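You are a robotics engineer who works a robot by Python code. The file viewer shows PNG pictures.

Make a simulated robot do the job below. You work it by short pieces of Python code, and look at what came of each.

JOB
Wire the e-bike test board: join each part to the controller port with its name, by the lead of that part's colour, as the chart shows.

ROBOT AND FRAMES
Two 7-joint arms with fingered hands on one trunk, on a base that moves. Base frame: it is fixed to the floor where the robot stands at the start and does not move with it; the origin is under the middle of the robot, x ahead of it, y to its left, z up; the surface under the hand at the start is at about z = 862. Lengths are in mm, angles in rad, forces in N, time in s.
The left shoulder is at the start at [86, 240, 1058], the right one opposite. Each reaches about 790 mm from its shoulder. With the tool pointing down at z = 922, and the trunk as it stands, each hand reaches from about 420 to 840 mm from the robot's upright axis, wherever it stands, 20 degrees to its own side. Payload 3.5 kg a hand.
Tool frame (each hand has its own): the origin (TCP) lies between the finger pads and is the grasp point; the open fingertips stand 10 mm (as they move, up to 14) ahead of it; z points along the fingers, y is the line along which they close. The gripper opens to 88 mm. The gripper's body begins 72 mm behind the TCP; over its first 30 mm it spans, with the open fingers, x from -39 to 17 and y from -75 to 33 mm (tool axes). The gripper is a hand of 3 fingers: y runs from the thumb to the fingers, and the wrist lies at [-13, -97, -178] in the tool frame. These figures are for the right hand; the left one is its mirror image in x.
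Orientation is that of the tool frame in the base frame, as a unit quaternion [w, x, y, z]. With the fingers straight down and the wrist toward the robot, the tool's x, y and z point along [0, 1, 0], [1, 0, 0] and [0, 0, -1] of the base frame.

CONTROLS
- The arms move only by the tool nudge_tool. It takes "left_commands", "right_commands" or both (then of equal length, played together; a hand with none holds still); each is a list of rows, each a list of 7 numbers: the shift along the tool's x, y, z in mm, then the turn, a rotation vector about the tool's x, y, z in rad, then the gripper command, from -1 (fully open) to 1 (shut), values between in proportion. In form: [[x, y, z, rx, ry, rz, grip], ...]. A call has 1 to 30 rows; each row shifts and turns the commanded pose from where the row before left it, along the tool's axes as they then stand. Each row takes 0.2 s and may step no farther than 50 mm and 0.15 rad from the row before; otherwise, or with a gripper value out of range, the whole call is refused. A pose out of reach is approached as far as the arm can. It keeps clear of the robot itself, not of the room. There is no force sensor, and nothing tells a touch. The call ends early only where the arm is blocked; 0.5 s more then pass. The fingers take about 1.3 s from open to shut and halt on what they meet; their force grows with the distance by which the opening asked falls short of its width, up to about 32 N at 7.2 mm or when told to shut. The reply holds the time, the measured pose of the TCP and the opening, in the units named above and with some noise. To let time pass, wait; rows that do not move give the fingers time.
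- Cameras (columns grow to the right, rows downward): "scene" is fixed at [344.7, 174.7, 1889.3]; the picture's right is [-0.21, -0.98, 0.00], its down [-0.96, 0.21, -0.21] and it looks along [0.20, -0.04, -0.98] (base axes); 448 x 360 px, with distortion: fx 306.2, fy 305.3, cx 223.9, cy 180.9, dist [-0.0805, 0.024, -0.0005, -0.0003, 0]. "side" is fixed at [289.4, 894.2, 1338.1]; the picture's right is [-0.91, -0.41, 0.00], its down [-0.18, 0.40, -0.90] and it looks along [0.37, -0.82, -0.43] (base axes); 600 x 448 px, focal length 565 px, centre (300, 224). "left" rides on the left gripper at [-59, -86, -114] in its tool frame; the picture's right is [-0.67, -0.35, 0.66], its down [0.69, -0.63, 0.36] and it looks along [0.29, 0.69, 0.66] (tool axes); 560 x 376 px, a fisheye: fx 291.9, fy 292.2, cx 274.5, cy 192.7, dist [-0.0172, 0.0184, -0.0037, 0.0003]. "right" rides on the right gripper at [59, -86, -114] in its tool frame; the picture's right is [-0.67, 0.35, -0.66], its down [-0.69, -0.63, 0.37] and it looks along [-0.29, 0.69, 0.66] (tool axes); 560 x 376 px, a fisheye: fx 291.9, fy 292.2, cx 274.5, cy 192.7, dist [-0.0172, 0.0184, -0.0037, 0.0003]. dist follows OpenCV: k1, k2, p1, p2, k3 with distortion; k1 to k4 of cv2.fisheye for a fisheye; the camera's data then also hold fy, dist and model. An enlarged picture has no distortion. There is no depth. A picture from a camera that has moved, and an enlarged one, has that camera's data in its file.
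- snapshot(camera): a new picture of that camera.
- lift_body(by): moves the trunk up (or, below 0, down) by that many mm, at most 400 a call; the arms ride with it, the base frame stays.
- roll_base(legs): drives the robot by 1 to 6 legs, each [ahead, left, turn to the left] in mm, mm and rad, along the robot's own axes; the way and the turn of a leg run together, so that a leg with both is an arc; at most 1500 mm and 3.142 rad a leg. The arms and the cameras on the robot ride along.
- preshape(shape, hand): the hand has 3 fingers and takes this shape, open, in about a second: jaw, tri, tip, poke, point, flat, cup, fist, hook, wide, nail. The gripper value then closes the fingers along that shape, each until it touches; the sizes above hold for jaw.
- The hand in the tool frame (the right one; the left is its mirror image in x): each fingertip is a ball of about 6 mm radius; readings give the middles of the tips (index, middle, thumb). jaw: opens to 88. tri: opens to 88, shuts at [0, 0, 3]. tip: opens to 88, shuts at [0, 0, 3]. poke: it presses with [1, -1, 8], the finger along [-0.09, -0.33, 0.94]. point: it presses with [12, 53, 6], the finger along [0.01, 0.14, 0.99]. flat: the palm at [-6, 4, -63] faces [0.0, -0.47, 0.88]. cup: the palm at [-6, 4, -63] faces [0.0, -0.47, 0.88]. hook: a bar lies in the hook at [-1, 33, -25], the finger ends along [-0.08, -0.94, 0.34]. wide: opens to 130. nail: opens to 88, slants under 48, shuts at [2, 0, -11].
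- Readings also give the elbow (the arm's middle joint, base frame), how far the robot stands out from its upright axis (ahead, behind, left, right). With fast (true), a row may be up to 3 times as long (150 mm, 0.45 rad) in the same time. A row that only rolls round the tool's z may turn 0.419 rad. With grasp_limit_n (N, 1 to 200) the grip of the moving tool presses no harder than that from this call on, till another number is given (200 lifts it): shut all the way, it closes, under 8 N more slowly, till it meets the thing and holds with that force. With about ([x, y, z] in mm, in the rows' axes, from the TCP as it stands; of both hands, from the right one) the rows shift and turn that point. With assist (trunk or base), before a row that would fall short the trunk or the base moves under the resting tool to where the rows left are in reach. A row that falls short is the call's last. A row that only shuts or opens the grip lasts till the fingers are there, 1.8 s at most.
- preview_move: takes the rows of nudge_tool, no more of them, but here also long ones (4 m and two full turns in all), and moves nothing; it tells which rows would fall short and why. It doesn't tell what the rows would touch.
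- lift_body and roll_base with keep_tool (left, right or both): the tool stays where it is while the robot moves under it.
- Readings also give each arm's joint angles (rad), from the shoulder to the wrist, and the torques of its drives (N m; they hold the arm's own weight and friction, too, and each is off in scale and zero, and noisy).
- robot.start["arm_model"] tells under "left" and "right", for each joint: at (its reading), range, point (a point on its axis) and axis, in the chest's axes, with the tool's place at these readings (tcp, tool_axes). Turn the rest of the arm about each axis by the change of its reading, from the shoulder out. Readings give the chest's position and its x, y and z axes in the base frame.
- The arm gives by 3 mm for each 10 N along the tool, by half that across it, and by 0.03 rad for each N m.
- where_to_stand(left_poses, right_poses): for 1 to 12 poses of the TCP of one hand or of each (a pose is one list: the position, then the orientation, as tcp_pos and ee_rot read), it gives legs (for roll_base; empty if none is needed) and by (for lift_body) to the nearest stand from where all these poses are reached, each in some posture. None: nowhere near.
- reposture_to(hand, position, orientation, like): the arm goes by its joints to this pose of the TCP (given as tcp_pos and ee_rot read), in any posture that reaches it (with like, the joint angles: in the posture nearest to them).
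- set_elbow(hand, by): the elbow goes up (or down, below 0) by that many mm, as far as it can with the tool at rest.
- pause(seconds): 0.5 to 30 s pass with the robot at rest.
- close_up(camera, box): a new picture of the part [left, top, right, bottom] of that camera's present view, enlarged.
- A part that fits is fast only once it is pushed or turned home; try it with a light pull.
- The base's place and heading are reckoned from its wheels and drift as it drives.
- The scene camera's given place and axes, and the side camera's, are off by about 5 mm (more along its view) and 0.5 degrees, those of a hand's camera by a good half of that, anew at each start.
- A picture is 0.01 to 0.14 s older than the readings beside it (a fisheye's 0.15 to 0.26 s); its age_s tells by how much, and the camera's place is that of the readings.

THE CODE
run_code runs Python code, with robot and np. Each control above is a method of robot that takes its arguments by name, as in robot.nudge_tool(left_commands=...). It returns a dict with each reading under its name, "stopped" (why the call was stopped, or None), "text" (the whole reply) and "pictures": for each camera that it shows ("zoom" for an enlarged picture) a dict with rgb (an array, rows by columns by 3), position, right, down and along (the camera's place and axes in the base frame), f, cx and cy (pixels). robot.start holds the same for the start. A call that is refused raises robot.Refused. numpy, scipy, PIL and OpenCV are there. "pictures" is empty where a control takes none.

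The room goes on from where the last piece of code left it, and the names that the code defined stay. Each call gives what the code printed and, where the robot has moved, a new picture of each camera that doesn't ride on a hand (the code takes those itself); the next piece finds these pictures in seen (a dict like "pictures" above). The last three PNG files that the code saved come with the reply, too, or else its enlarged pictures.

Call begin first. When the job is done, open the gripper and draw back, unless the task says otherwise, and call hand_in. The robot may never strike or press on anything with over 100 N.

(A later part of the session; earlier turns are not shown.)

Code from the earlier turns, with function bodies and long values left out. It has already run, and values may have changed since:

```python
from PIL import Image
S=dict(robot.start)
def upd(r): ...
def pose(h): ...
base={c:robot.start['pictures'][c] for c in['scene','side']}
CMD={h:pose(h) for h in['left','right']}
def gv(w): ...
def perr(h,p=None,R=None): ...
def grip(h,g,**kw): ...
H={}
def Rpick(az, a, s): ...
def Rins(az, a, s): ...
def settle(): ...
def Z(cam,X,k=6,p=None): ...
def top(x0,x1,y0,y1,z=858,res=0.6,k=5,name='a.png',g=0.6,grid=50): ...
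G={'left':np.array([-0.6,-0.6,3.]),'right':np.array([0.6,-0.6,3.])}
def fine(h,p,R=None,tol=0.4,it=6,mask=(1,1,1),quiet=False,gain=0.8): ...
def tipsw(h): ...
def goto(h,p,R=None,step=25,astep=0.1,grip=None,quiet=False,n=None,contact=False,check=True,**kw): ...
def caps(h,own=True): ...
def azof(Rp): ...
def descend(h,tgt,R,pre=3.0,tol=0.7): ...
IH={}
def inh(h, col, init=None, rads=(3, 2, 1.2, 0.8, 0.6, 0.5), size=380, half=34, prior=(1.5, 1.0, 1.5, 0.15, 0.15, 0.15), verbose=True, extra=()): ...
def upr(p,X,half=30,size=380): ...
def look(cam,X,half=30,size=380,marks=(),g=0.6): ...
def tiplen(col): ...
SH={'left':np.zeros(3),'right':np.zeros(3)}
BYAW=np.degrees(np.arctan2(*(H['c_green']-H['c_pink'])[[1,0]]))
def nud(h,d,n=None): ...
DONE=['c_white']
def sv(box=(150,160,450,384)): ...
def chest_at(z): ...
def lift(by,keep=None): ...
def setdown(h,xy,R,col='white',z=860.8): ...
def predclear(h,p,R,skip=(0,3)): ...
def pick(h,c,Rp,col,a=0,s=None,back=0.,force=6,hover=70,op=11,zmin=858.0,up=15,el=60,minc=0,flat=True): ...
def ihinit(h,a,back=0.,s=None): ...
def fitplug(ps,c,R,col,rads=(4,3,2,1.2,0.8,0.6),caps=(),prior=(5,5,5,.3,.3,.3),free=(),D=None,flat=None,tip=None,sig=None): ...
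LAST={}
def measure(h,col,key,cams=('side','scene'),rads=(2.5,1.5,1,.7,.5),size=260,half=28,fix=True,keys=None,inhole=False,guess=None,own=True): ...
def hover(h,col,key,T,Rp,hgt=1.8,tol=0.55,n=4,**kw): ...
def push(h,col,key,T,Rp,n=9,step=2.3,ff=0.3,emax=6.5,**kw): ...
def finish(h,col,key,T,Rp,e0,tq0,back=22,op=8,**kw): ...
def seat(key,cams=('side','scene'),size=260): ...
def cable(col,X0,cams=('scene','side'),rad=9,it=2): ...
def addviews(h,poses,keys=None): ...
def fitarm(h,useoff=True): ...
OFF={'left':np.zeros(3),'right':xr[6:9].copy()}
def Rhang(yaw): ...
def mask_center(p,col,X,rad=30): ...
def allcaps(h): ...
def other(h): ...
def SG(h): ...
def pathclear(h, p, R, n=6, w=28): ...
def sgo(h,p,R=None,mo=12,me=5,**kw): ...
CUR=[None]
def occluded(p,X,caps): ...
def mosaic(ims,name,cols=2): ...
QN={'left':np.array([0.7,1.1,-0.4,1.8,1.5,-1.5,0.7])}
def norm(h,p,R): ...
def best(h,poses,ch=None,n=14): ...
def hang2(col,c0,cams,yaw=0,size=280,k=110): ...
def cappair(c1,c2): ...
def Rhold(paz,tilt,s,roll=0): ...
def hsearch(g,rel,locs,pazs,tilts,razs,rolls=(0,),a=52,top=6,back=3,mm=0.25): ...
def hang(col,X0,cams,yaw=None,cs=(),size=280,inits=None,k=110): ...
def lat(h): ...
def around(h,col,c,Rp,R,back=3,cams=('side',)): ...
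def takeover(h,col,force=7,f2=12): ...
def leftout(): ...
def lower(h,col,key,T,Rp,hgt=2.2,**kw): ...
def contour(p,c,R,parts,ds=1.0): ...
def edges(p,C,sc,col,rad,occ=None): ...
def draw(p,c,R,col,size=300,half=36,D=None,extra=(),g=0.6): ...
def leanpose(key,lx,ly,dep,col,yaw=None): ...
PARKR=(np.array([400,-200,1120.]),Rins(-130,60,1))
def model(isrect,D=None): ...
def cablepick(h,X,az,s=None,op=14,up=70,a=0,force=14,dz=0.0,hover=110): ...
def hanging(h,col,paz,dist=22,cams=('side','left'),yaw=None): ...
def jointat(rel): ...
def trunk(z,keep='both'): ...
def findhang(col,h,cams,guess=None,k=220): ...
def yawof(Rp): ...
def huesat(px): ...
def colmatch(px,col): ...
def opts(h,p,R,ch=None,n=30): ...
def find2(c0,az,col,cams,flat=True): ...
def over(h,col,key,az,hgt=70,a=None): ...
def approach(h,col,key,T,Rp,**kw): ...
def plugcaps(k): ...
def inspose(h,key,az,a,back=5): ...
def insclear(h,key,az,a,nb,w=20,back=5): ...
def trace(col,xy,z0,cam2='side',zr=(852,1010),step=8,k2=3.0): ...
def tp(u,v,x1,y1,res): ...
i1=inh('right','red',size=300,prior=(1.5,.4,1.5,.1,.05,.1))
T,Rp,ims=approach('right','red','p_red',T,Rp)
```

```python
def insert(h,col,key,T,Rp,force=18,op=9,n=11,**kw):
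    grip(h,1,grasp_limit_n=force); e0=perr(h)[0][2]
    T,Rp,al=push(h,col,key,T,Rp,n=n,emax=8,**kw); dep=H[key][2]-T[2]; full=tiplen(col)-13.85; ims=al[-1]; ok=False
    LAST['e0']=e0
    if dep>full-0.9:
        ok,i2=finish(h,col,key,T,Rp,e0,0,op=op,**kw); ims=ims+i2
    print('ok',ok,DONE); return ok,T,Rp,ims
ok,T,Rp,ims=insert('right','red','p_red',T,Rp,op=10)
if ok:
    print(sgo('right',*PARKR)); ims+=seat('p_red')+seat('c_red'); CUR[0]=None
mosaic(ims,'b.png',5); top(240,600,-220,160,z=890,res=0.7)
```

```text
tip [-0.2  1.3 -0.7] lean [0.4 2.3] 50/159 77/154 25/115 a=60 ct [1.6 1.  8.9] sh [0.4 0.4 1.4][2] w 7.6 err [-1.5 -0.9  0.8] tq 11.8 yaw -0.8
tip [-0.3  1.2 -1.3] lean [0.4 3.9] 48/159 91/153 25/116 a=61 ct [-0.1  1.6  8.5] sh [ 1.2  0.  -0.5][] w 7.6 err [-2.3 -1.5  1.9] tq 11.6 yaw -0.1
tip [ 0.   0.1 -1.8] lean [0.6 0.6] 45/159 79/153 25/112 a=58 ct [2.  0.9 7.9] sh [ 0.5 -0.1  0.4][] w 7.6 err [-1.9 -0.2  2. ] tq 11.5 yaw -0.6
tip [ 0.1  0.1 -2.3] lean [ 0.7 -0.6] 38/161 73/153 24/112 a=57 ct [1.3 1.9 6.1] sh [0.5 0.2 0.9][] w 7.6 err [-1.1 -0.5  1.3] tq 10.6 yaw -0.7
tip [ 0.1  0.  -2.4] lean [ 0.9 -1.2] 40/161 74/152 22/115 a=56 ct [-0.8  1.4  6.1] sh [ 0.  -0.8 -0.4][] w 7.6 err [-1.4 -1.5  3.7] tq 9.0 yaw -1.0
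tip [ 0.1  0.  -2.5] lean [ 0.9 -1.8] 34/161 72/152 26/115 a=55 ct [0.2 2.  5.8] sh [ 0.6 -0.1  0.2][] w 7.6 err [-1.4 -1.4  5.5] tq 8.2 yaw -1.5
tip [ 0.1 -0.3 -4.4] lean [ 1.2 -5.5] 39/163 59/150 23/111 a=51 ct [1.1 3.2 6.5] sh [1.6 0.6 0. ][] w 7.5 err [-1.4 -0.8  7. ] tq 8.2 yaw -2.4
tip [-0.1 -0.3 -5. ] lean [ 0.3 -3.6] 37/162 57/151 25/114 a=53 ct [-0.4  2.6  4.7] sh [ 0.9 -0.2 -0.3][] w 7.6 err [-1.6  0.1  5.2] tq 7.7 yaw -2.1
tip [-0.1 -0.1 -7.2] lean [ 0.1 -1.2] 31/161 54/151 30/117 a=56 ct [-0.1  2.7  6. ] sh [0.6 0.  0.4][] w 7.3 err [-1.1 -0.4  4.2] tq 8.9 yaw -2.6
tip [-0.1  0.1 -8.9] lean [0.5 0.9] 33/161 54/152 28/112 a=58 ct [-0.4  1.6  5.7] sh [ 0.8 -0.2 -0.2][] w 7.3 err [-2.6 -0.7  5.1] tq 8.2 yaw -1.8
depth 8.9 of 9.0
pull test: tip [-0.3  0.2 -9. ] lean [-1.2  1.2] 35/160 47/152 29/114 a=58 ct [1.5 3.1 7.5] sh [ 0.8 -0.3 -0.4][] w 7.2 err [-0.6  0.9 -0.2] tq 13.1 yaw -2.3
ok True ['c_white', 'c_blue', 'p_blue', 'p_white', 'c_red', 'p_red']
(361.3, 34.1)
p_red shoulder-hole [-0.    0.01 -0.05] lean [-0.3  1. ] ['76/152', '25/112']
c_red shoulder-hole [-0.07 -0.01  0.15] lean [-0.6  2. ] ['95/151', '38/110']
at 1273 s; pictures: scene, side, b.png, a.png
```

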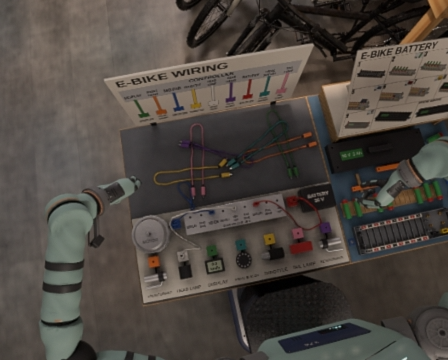

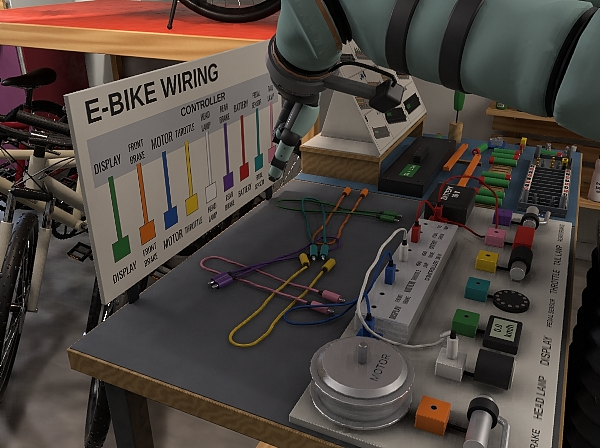

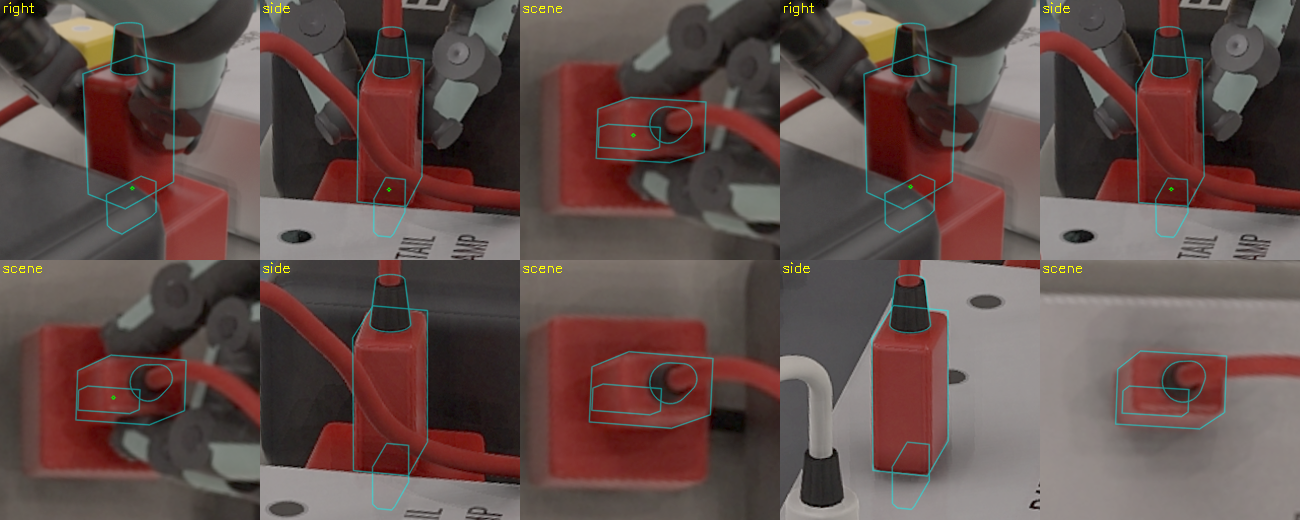

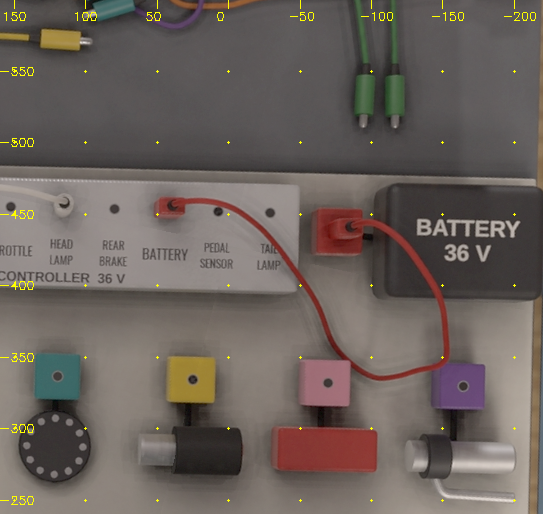

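```python
c1,R1,i1=find2((604,77,858),103,'teal',('scene','side'),flat=False)
c2,R2,i2=find2((620,87,858),113,'teal',('scene','side'),flat=False)
mosaic(i1+i2,'a.png',4); top(570,680,20,150,z=858,res=0.15,k=6,name='b.png',grid=10)
```

```text
found teal [603.   77.2 859.9] az 105.8 pitch -4.4 roll 0.2 ['86/93', '48/57']
found teal [619.3  86.5 860.4] az 113.3 pitch -6.4 roll 0.0 ['51/94', '52/60']
at 1273 s; pictures: a.png, b.png
```

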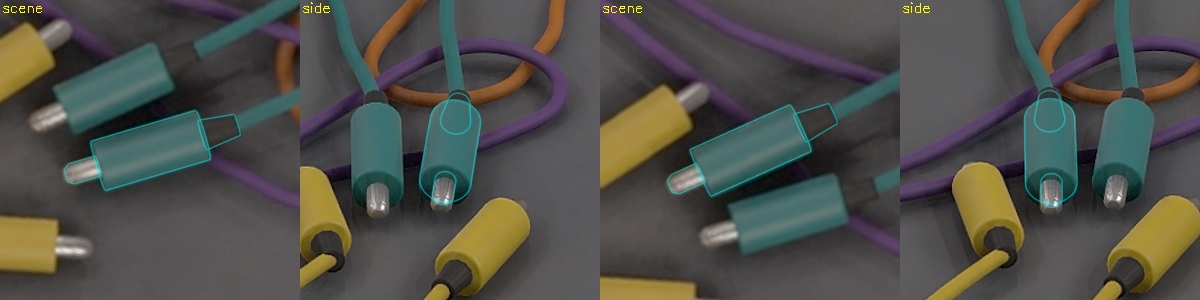

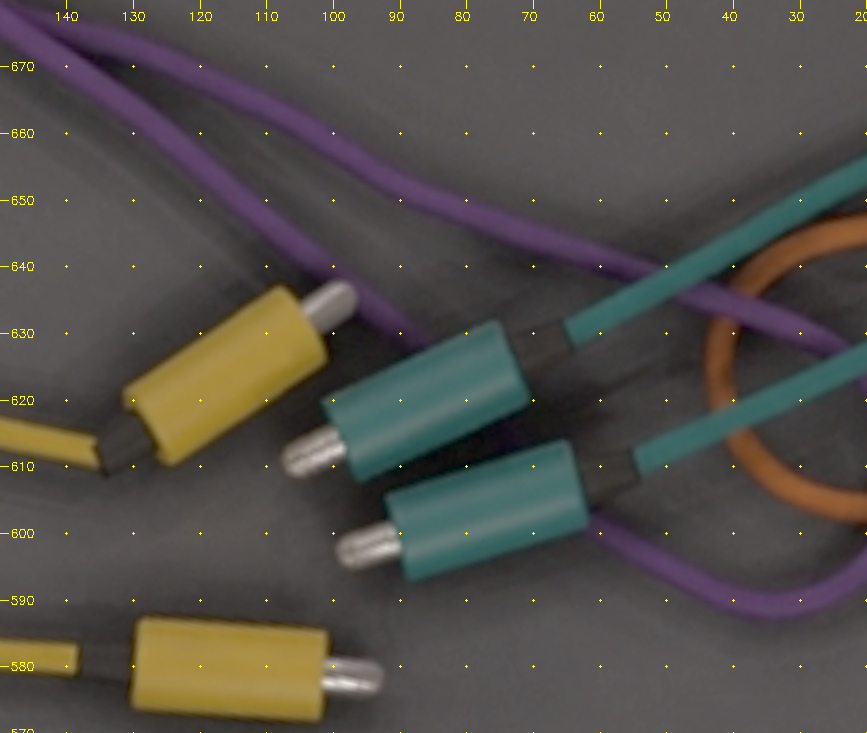

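```python
Xc,d,i0=cable('teal',c1-28*R1[:,0],('scene','side'),rad=5); print(c1-28*R1[:,0])
Xc=c1-28*R1[:,0]+[0.5,0,0]; az=111; R=Rpick(az,0,1); tg=np.array([Xc[0],Xc[1],858.8])-R@G['left']
grip('left',gv(9))
print(sgo('left',(600,200,1020),Rpick(65,5,1))); print(sgo('left',tg+[0,0,80],R)); print(S['left_joint angles'],S['left_elbow'],predclear('left',tg,R))
goto('left',tg+[0,0,16],R,step=10); fine('left',tg+[0,0,16],tol=0.7,it=3); settle()
tp_=tipsw('left')[[0,2]]; print(tp_.round(1),S['left_grip_width'])
mk=list(tp_-[0,0,16])+[Xc]
mosaic(i0+[look('left',Xc,40,400,marks=mk),look('side',Xc,40,400,marks=mk)],'a.png',4)
```

```text
cable [611.6  50.7 861.7] [ 0.38 -0.91  0.15] cond [1.4  0.17]
[610.58  50.33 862.02]
(349.1, 160.3)
(197.0, 109.7)
[1.58, 0.501, -1.503, 1.293, 1.401, -1.569, 2.101] [361.0, 262.4, 1191.7] ([(56.7, 'wr2', 'a_c_red'), (59.0, 'wrist', 'a_c_red'), (59.8, 'fore', 'a_c_red')], 0.8, 0.0)
left at [612.1  49.6 877.7] err [ 0.7 -1.5 -0.1] [ 0.2 -0.1 -0.1] w 8.0
fine [1.7, 0.7] [-0.23  0.49  0.4 ] cmd off [-0.54  1.21  0.08]
[[620.9  54.1 875.2]
 [601.6  48.5 876.2]] 8.0
at 1283 s; pictures: scene, side, a.png
```

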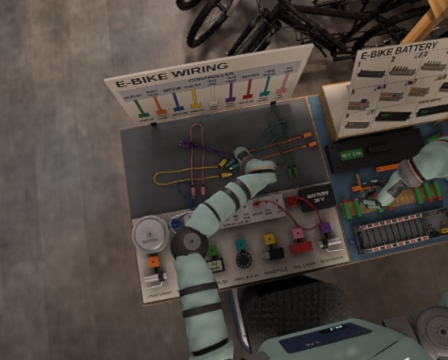

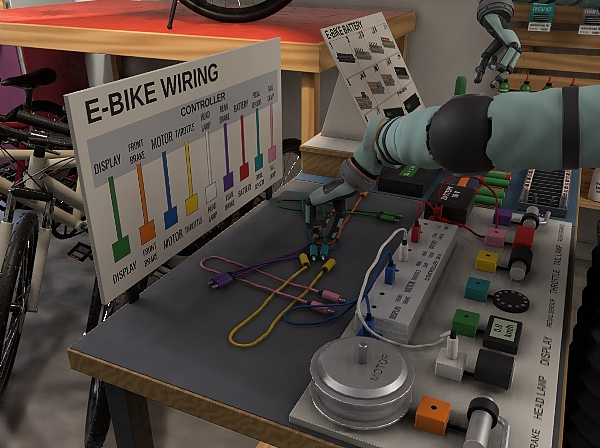

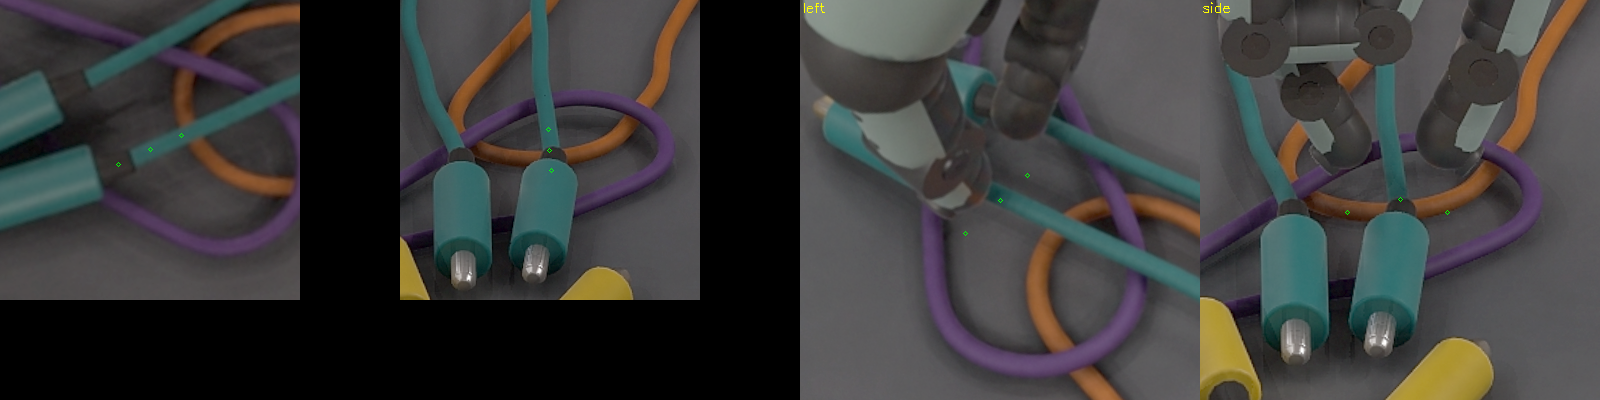

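```python
descend('left',tg+[0,0,-0.6],R); grip('left',1,grasp_limit_n=10); upd(robot.pause(seconds=1.2)); print(S['left_grip_width'])
i1=[look('left',Xc,30,330),look('side',Xc,30,330)]
goto('left',CMD['left'][0]+[0,0,12],step=3,quiet=True); goto('left',CMD['left'][0]+[0,-5,50],step=8,quiet=True); settle(); print(S['left_grip_width'])
P=pose('left')[0]; mosaic(i1+[look('left',P,40,330),look('side',P,40,330)],'a.png',4)
```

```text
down: off [-0.9  2.2  2. ] cmd [-1.   1.6  0.8] tips z [859.9 860.9]
0.1
0.1
at 1292 s; pictures: scene, side, a.png
```

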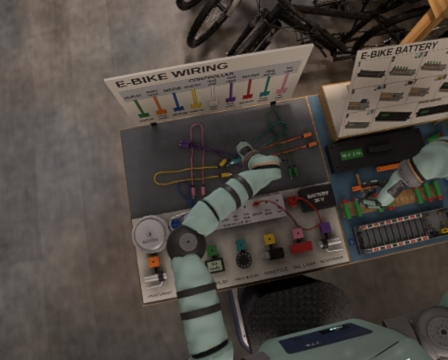

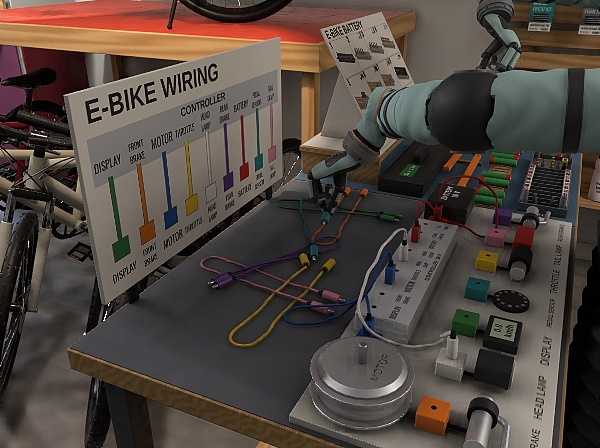

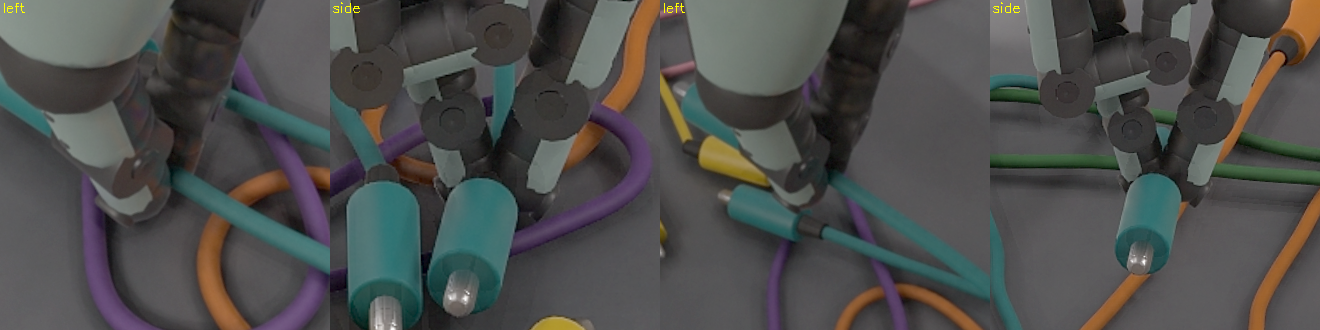

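```python
print(sgo('left',(640,0,990),Rpick(75,10,1),step=8,astep=0.06)); print(sgo('left',(655,-40,1110),Rpick(25,40,1),step=8,astep=0.06)); settle()
print(S['left_joint angles'],S['left_grip_width'])
Image.fromarray(sv((220,100,440,290))).save('a.png')
```

```text
(176.2, 104.2)
(167.2, 125.2)
[1.777, 0.513, -1.34, 1.258, 1.328, -1.068, 0.262] 0.1
at 1300 s; pictures: scene, side, a.png
```

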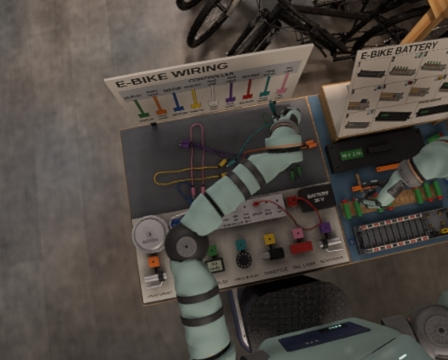

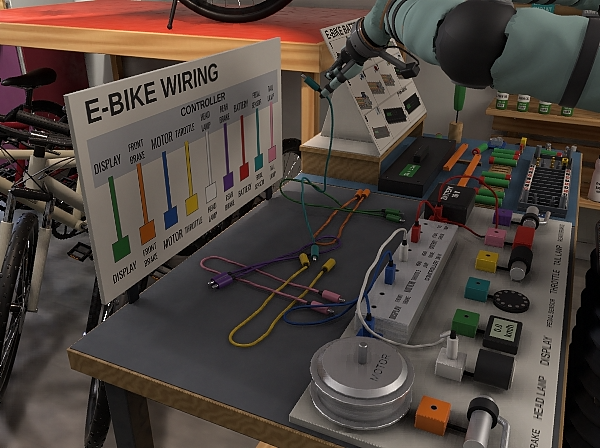

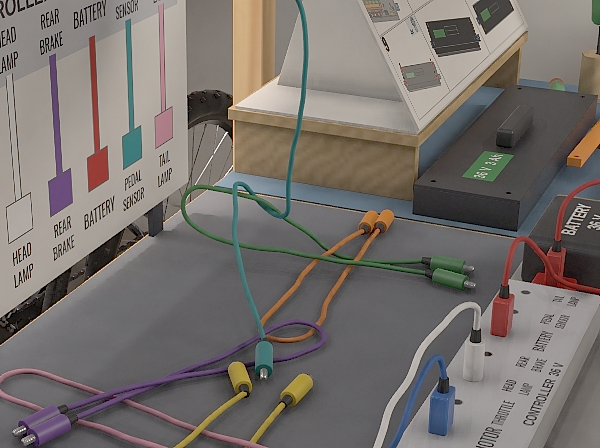

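```python
print(sgo('left',(620,-10,990),Rpick(75,10,1),step=8,astep=0.06)); print(sgo('left',(580,-5,900),Rpick(115,0,1),step=8,astep=0.06))
goto('left',(578,-3,866),step=5,quiet=True,contact=True); grip('left',gv(14)); settle(); goto('left',CMD['left'][0]+[0,0,40],step=8,quiet=True)
print(sgo('left',(600,100,1000),Rpick(90,0,1))); print(sgo('left',(560,330,1080),Rpick(45,10,1))); settle()
top(500,810,-260,160,z=855,res=0.45,k=6,name='a.png'); Image.fromarray(sv((255,170,415,290))).save('b.png')
```

```text
(153.7, 134.9)
(134.1, 67.9)
(150.8, 83.6)
(269.9, 160.8)
at 1318 s; pictures: scene, side, a.png, b.png
```

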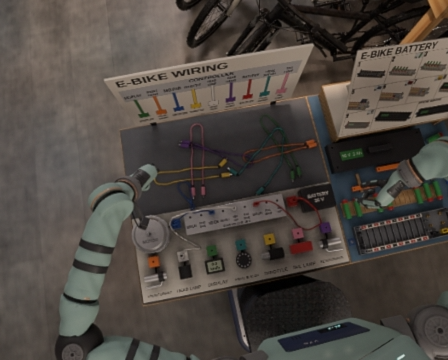

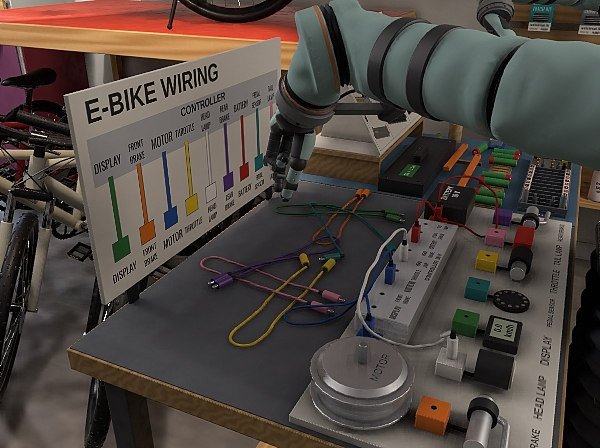

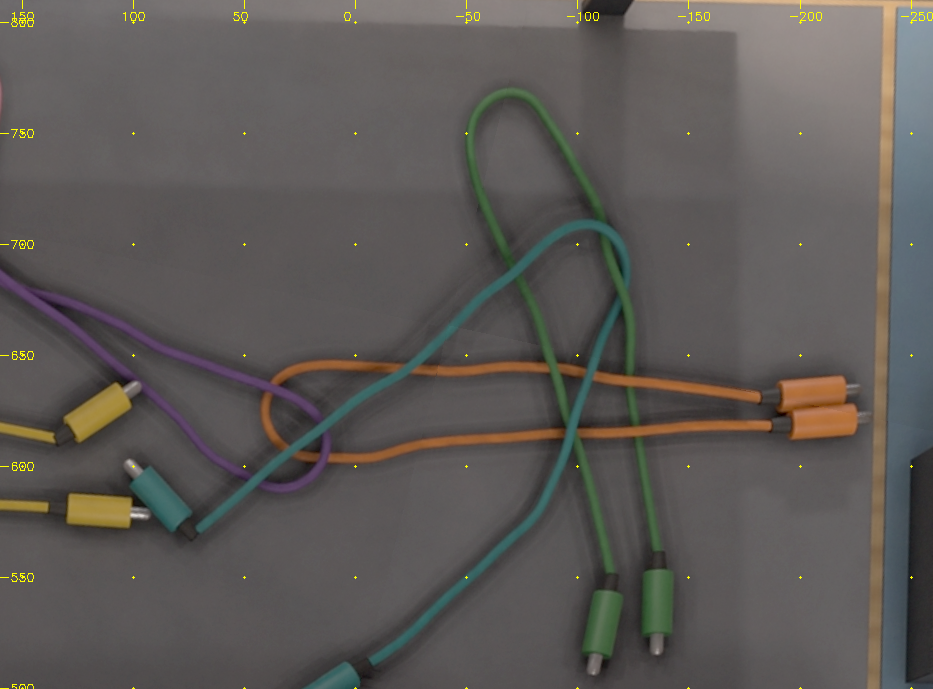

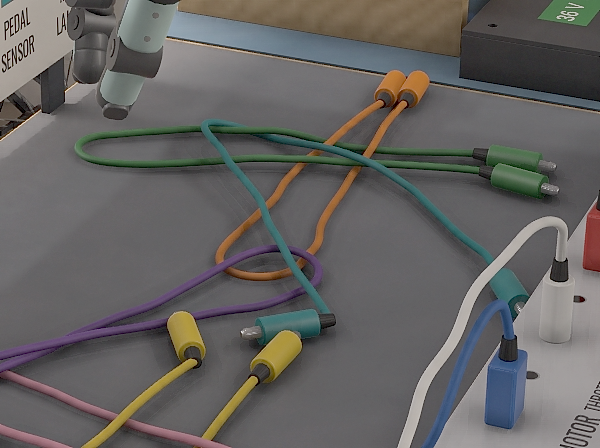

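```python
cB,RB,ims=find2((585,87),50,'teal',('scene','side')); mosaic(ims,'a.png',2)
print(S['right_joint angles'],QN['right'])
az=azof(RB)
ps=[(cB+[0,0,3],Rpick(az,0,1)),(cB+[0,0,3],Rpick(az,0,-1)),(np.array([680,-100,1000.]),Rpick(50,30,1)),(np.array([690,-150,1150.]),Rpick(40,60,1))]
m,Q=best('right',ps); print(m.round(2)); print(Q.round(1))
ps=[(np.array([x,y,1430.]),Rpick(az_,75,s_)) for x,y in((600,-60),(520,60)) for az_ in(20,50,80) for s_ in(1,-1)]
m,Q=best('right',ps,chest_at(1290)); print(m.round(2)); print(Q.round(1))
```

```text
found teal [584.8  87.8 857.2] az 42.3 pitch 0.1 roll 0.0 ['85/93', '60/89']
[1.403, 1.522, -1.058, 1.948, -1.056, 1.52, 0.77] [ 0.7  1.1 -0.4  1.8 -1.5  1.5 -0.7]
[-1.   -1.    0.42  0.12]
[[ 1.6 -0.3 -1.8  0.2 -2.4  1.6 -1.8]
 [ 1.6  0.1 -1.6  0.4 -1.1  1.6  0.8]
 [ 1.7  0.7 -1.8  1.3 -2.4  1.1 -1.2]
 [ 1.9  1.  -1.8  1.6 -2.7  1.  -0.5]]
[ 0.26  1.07  0.16  0.79  1.   -1.    0.44  0.8   0.16  1.01  0.4   0.17]
[[ 2.4  0.7 -2.   1.6 -2.6  1.5 -0.3]
 [ 1.4  0.8 -0.6  1.4 -1.8  1.   1.3]
 [ 1.9  1.  -1.5  1.8 -2.7  1.1 -0.6]
 [ 1.8  0.8 -1.4  0.8 -0.5  1.4  0.1]
 [ 1.7  1.1 -1.3  1.5 -1.6  0.4 -1.6]
 [ 1.9  0.5 -1.   0.  -1.3  2.5 -0.6]
 [ 2.5  0.4 -1.9  1.6 -2.4  1.7 -0.3]
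 [ 1.7  0.8 -1.   1.7 -2.   0.7  2.1]
 [ 2.3  0.8 -1.7  1.8 -2.7  1.3 -0.3]
 [ 2.   0.9 -1.5  1.3 -0.2  0.8  0.3]
 [ 1.6  0.8 -1.   1.8 -2.5  0.9 -1.1]
 [ 1.9  0.3 -1.   0.2 -1.2  2.3 -0.4]]
at 1318 s; pictures: a.png
```

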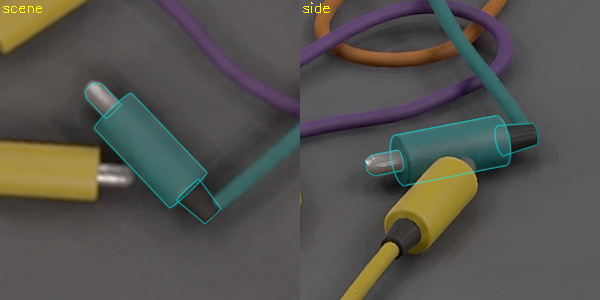

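```python
print(sgo('left',(585,150,1000),Rpick(42,5,1)))
ims=pick('left',cB,RB,'teal',a=8,s=1,back=6,force=8,op=6,el=0); print(np.round(lat('left'),1)); mosaic(ims,'a.png',2)
```

```text
(339.6, 138.6)
([(5.4, 'cam', 'a_c_white'), (21.6, 'cam', 'c_white'), (34.3, 'cam', 'a_c_red')], 1.07, 0.0) [328.9, 368.8, 1159.6]
([(5.4, 'cam', 'a_c_white'), (21.6, 'cam', 'c_white'), (34.3, 'cam', 'a_c_red')], 1.08, 0.0) [327.8, 360.4, 1131.6]
refit [-0.4  0.4  0. ] 41.0 ['31/82']
down: off [ 0.3 -1.7  0.2] cmd [-1.2 -0.9 -0.5] tips z [857.7 859.5]
w 7.4 7.4
in tool [ 8.1 -1.9  4.7] a=12.8 side=5.9 tip [29.7  0.4  9.6] ['15/76'] w 7.4 | world dir [ 0.8   0.59 -0.08]
[ 0.3  8.6 -1.3]
at 1331 s; pictures: scene, side, a.png
```

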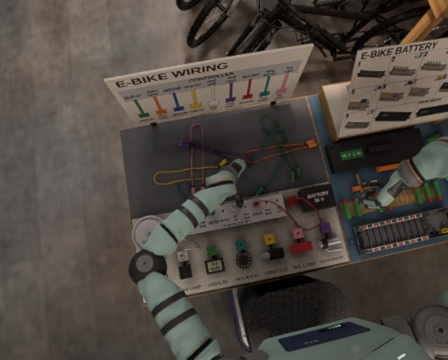

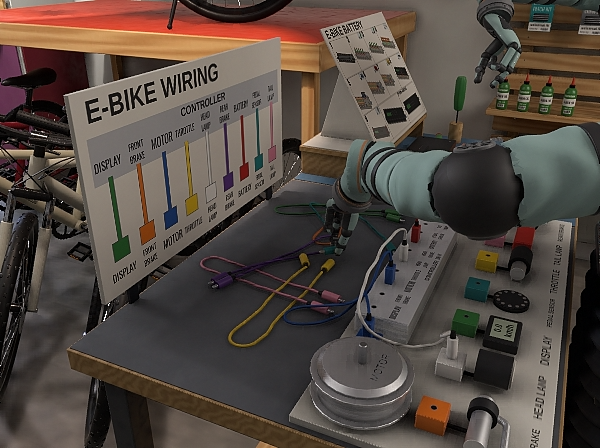

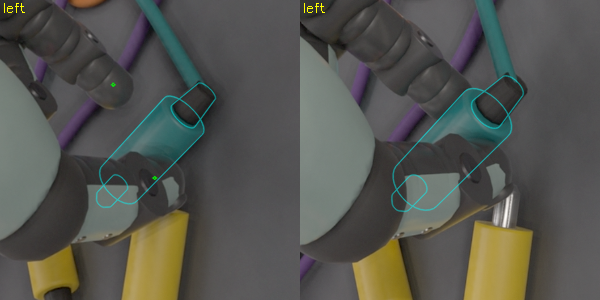

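```python
goto('left',CMD['left'][0]+[10,-10,60],step=8,quiet=True); settle(); P=pose('left')[0]; print(S['left_grip_width'])
mosaic([look('left',P,35,330),look('side',P,35,330),look('scene',P,35,330)],'a.png',3)
```

```text
8.7
at 1334 s; pictures: scene, side, a.png
```

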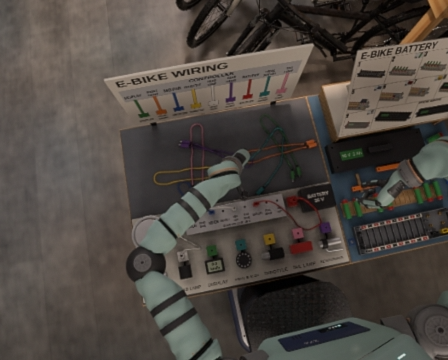

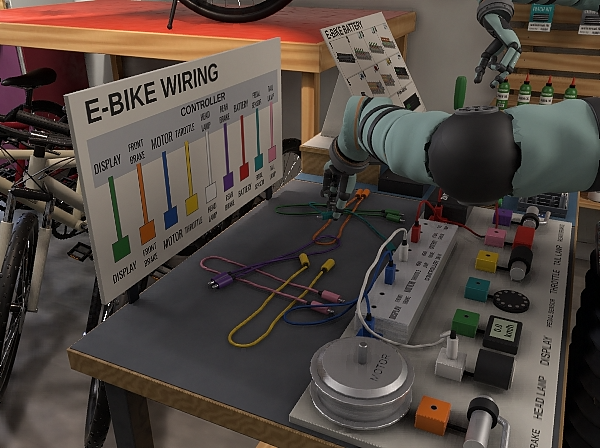

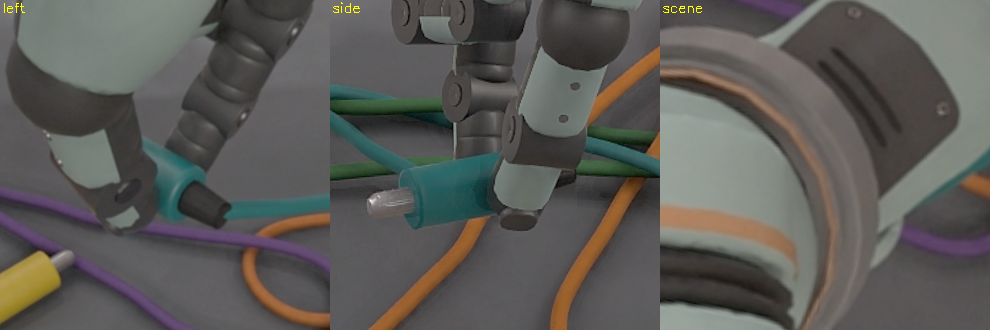

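```python
print(sgo('right',(380,-300,1200)))
print(sgo('left',(660,-30,1030),Rpick(20,30,1),step=8,astep=0.06)); print(sgo('left',(700,-120,1090),Rpick(-15,55,1),step=8,astep=0.06)); settle()
print(S['left_joint angles'],S['left_grip_width']); i1=sv((240,100,460,290))
print(sgo('left',(690,-110,1190),Rpick(-20,70,1),step=8,astep=0.06)); settle()
mosaic([i1,sv((240,100,460,290))],'a.png',2)
```

```text
(291.3, 165.5)
(316.1, 85.6)
(289.0, 109.4)
[1.59, 0.225, -0.942, 0.717, 1.803, -0.759, -1.389] 8.0
(278.8, 111.9)
at 1349 s; pictures: scene, side, a.png
```

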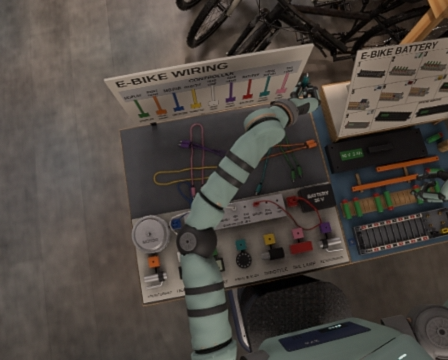

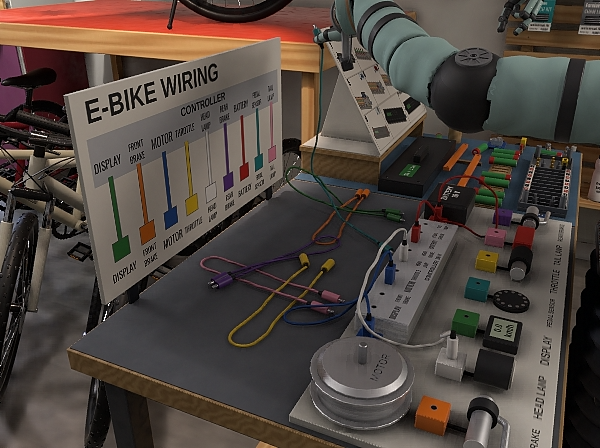

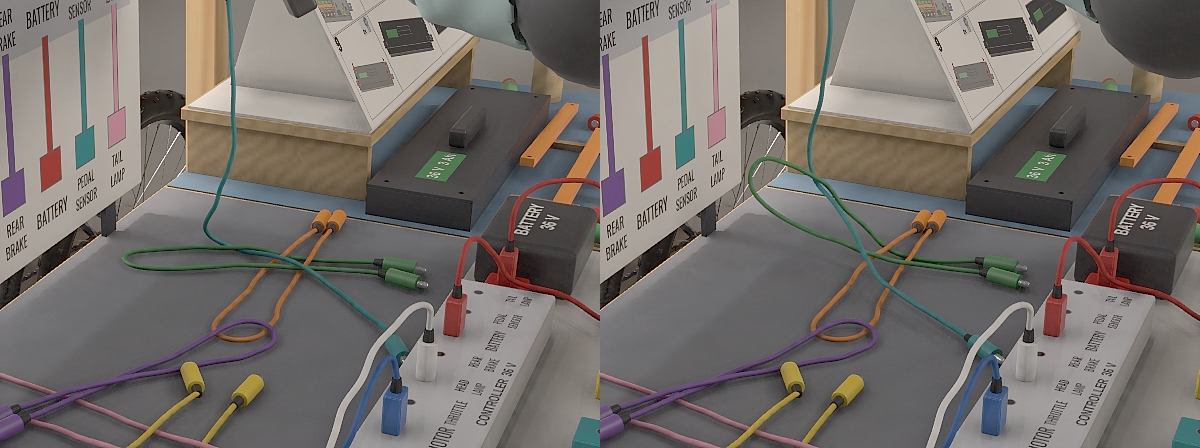

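```python
print(sgo('left',(650,-80,1230),Rpick(-20,75,1),step=8)); trunk(1280)
print(sgo('left',(630,-70,1300),Rpick(-20,75,1),step=8)); settle(); i1=sv((240,100,460,290))
print(S['left_joint angles'],S['left_grip_width'])
mosaic([i1],'a.png',1)
```

```text
(275.0, 137.0)
trunk z 1275.1
(276.3, 186.0)
[1.47, 0.607, -0.976, 1.372, 1.574, -0.531, -1.234] 7.6
at 1356 s; pictures: scene, side, a.png
```

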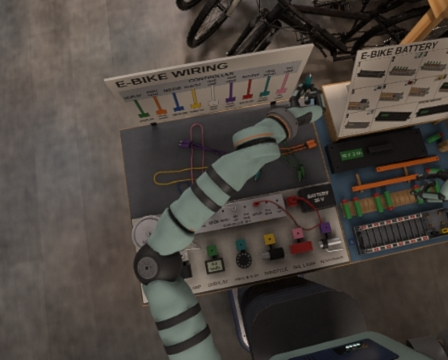

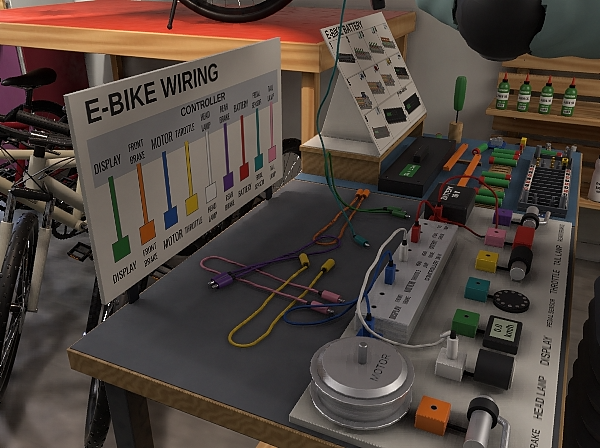

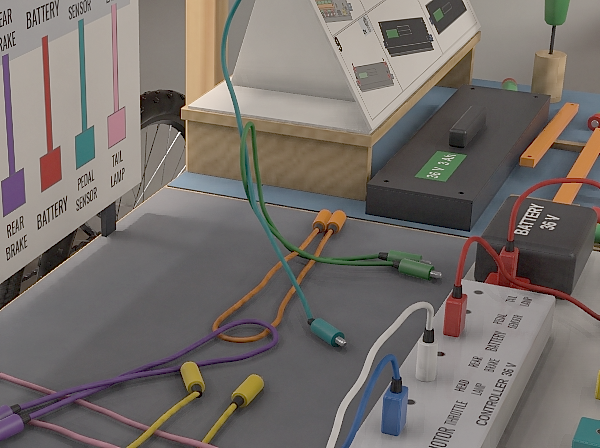

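```python
print(sgo('left',(700,-60,1340),Rpick(-20,80,1),step=8)); settle(); i1=sv((240,100,460,290))
print(sgo('left',(710,-60,1410),Rpick(-20,85,1),step=6)); upd(robot.pause(seconds=1.5)); i2=sv((240,100,460,290))
print(S['left_joint angles'],S['left_grip_width'])
mosaic([i1,i2],'a.png',2)
```

```text
(293.5, 200.9)
(343.3, 205.3)
[1.646, 0.353, -0.632, 0.719, 1.979, -0.745, -1.941] 8.0
at 1365 s; pictures: scene, side, a.png
```

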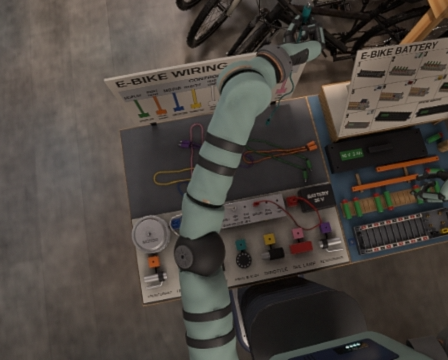

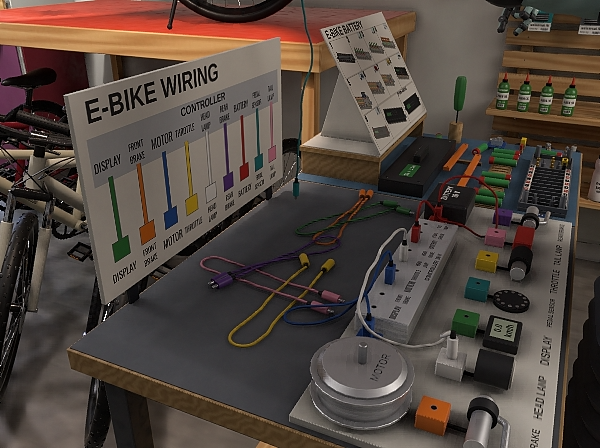

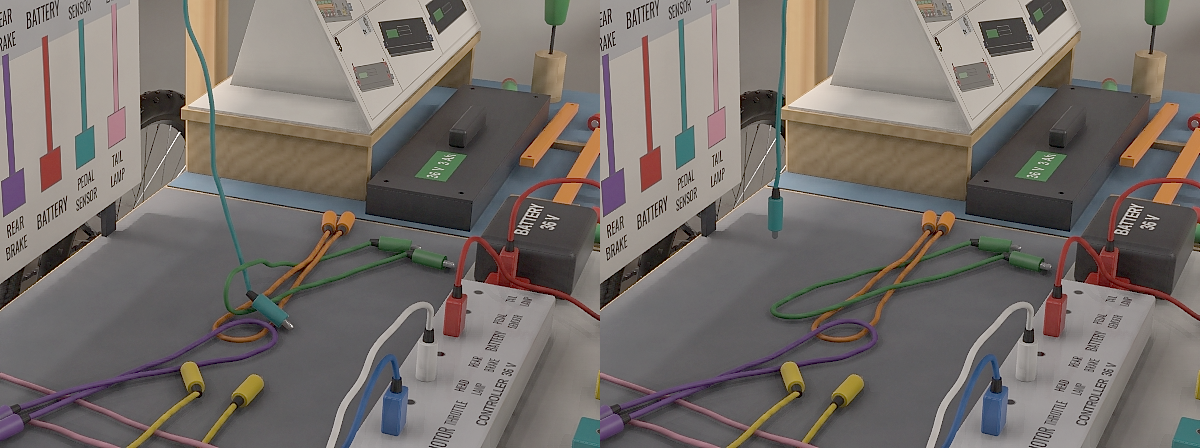

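```python
print(sgo('left',(620,-40,1480),Rpick(-20,80,1),step=6)); print(sgo('left',(550,-30,1510),Rpick(-20,80,1),step=4))
R=Rins(-125,57,1); loc=np.array([525,-30,1010.])
print(best('right',[(loc,R)])[0]); grip('right',gv(24))
print(sgo('right',loc+[-50,-70,25],R)); print(S['right_joint angles']); upd(robot.pause(seconds=6))
c,Rp,ims=findhang('teal','left',('right','side'),guess=loc); mosaic(ims,'a.png',3)
```

```text
(349.4, 251.3)
(346.1, 363.8)
[1.01]
(302.5, 58.3)
[1.237, 0.927, -1.295, 1.485, -1.189, 1.295, 0.567]
rough [ 542.2  -19.  1005.3] [0.6 0.6]
hang [ 541.7  -17.7 1007. ] lean [ 0.8 -0.5] yaw 0.0 ['84/167', '117/144'] [array([-1.7,  0.8,  0.7])]
at 1387 s; pictures: scene, side, a.png
```

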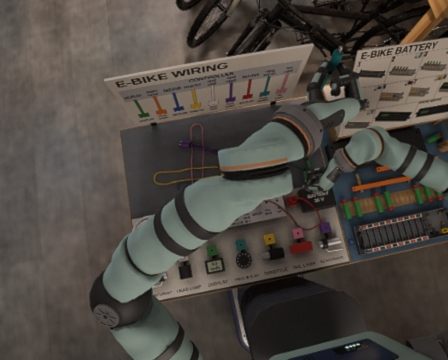

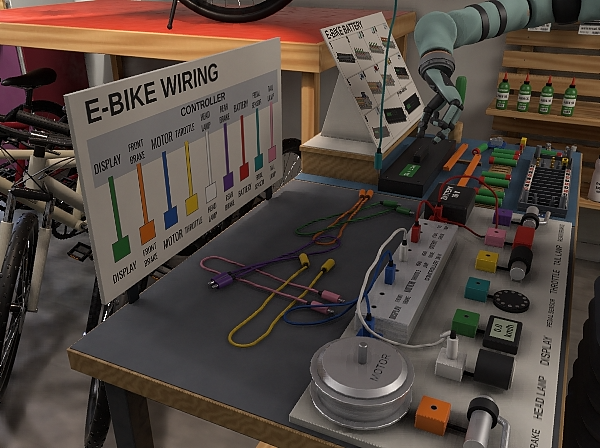

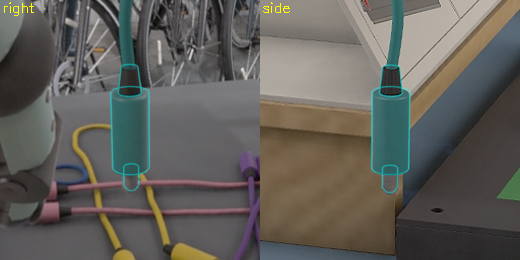

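```python
def take(h,col,c,Rp,R,back=4.5,cams=('side',),f=9):
    c,Rp,i1=around(h,col,c,Rp,R,back=back,cams=cams)
    for i in range(3):
        P,RR=pose(h); IH[h]=(RR.T@(c-SH[h]-P),RR.T@Rp); l=lat(h); e=c-SH[h]+[0,0,back]-RR@G[h]-P
        print('lat',np.round(l,1),e.round(1))
        if abs(l[0])<0.8 and abs(l[1]-back)<1.8 and abs(l[2])<2.5: break
        nud(h,e*0.8)
    P,RR=pose(h); IH[h]=(RR.T@(c-SH[h]-P),RR.T@Rp); i2=[look(h,c,35,280)]
    grip(h,1,grasp_limit_n=6); upd(robot.pause(seconds=1)); w0=S[h+'_grip_width']; grip(h,1,grasp_limit_n=f); settle()
    i3=inh(h,col,size=280,prior=(1.5,.4,1.5,.1,.05,.1)); print('w',w0,S[h+'_grip_width'],'lat',np.round(lat(h),1))
    return i1[:2]+i2+[i3,look('side',c,35,280)]
ims=take('right','teal',c,Rp,R); mosaic(ims,'a.png',5)
```

```text
(305.8, 55.4)
hang [ 541.8  -18.3 1006.5] lean [-0.2  2.5] yaw 0.0 ['38/143', '123/145'] [array([-0.3, -0.4, -0.9])]
clear (295.9, 71.8)
fine [2.0, 0.5] [-0.28 -0.26  0.35] cmd off [ 0.42  0.07 -0.62]
lat [0.3 5.  0.1] [ 0.2  0.5 -0.4]
in tool [ 1.3 -2.8  7.7] a=66.8 side=-1.1 tip [10.1 -3.2 28.2] ['49/137'] w 5.6 | world dir [ 0.11  0.13 -0.98]
w 4.4 5.6 lat [ 1.2  4.6 -2.2]
at 1397 s; pictures: scene, side, a.png
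```

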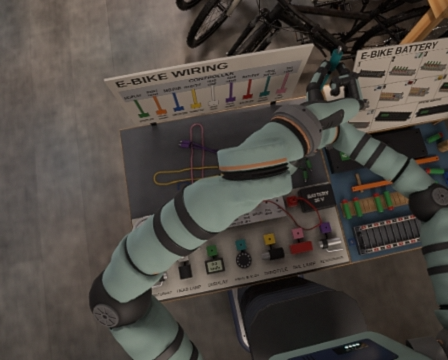

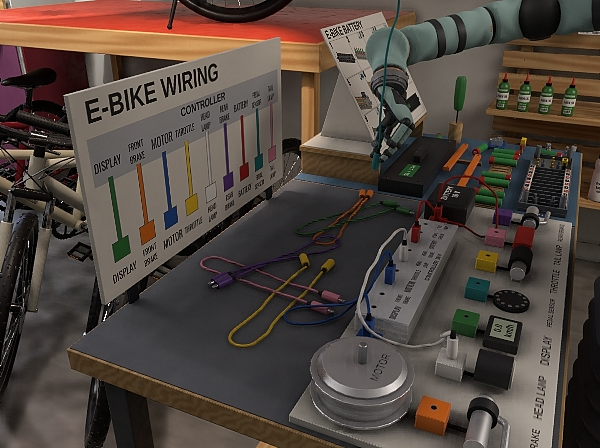

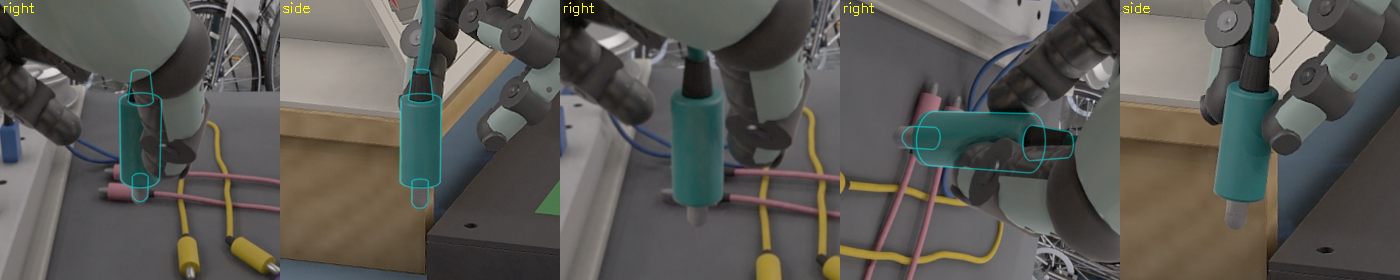

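```python
def hold(h,col,cams=('side',),size=330):
    P,RR=pose(h); ct,Rt=IH[h]; X=P+SH[h]+RR@ct; ps=[]
    for cm in (h,)+tuple(cams):
        p=Z(cm,X,k=6 if cm in base else 4)
        if cm in OFF: p['position']=p['position']+(SH[h] if cm==h else OFF[cm])
        ps.append(p)
    cs=[(a+SH[h],b+SH[h],r-1.5) for a,b,r in caps(h)]
    c,Rp,info,_=fitplug(ps,X,RR@Rt,col,caps=cs,rads=(3,2,1.2,.8,.6),prior=(2,2,2,.2,.15,.15),sig=[0.7 if cm in OFF else 0 for cm in (h,)+tuple(cams)])
    SH[h]=SH[h]+ps[0].get('moved',0); IH[h]=(RR.T@(c-P-SH[h]),RR.T@Rp); d=IH[h][1][:,0]
    t=tipsw(h)[[0,2]]+SH[h]-c; rad=t-np.outer(t@Rp[:,0],Rp[:,0]); ang=np.degrees(np.arccos(rad[0]@rad[1]/np.prod(np.linalg.norm(rad,axis=1))))
    print('hold',c.round(1),'a=%.0f side=%.0f'%(np.degrees(np.arctan2(d[2],abs(d[0]))),np.degrees(np.arcsin(d[1]))),'lat',np.round(lat(h),1),'tips along',(t@Rp[:,0]).round(1),'radial',np.linalg.norm(rad,axis=1).round(1),'opp %.0f'%ang,'w',S[h+'_grip_width'],info,'sh',SH[h].round(1))
    return [draw(upr(p,c,40,int(size*1.2)),c,Rp,col,size,30,extra=list(tipsw(h)[[0,2]]+SH[h])) for p in ps]
ims=hold('right','teal',size=450); mosaic(ims,'a.png',2); print(S['right_fingertips'])
```

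```text
hold [ 545.7  -18.4 1005.9] a=65 side=-3 lat [ 1.4  5.6 -2.2] tips along [-5.2 -6.5] radial [10.  10.6] opp 170 w 5.6 ['63/141', '122/147'] sh [ 2.   0.6 -0.7]
[[0.7, 7.3, 3.7], [-7.2, -2.7, -46.5], [-0.8, -13.1, 2.0]]
at 1397 s; pictures: a.png
```

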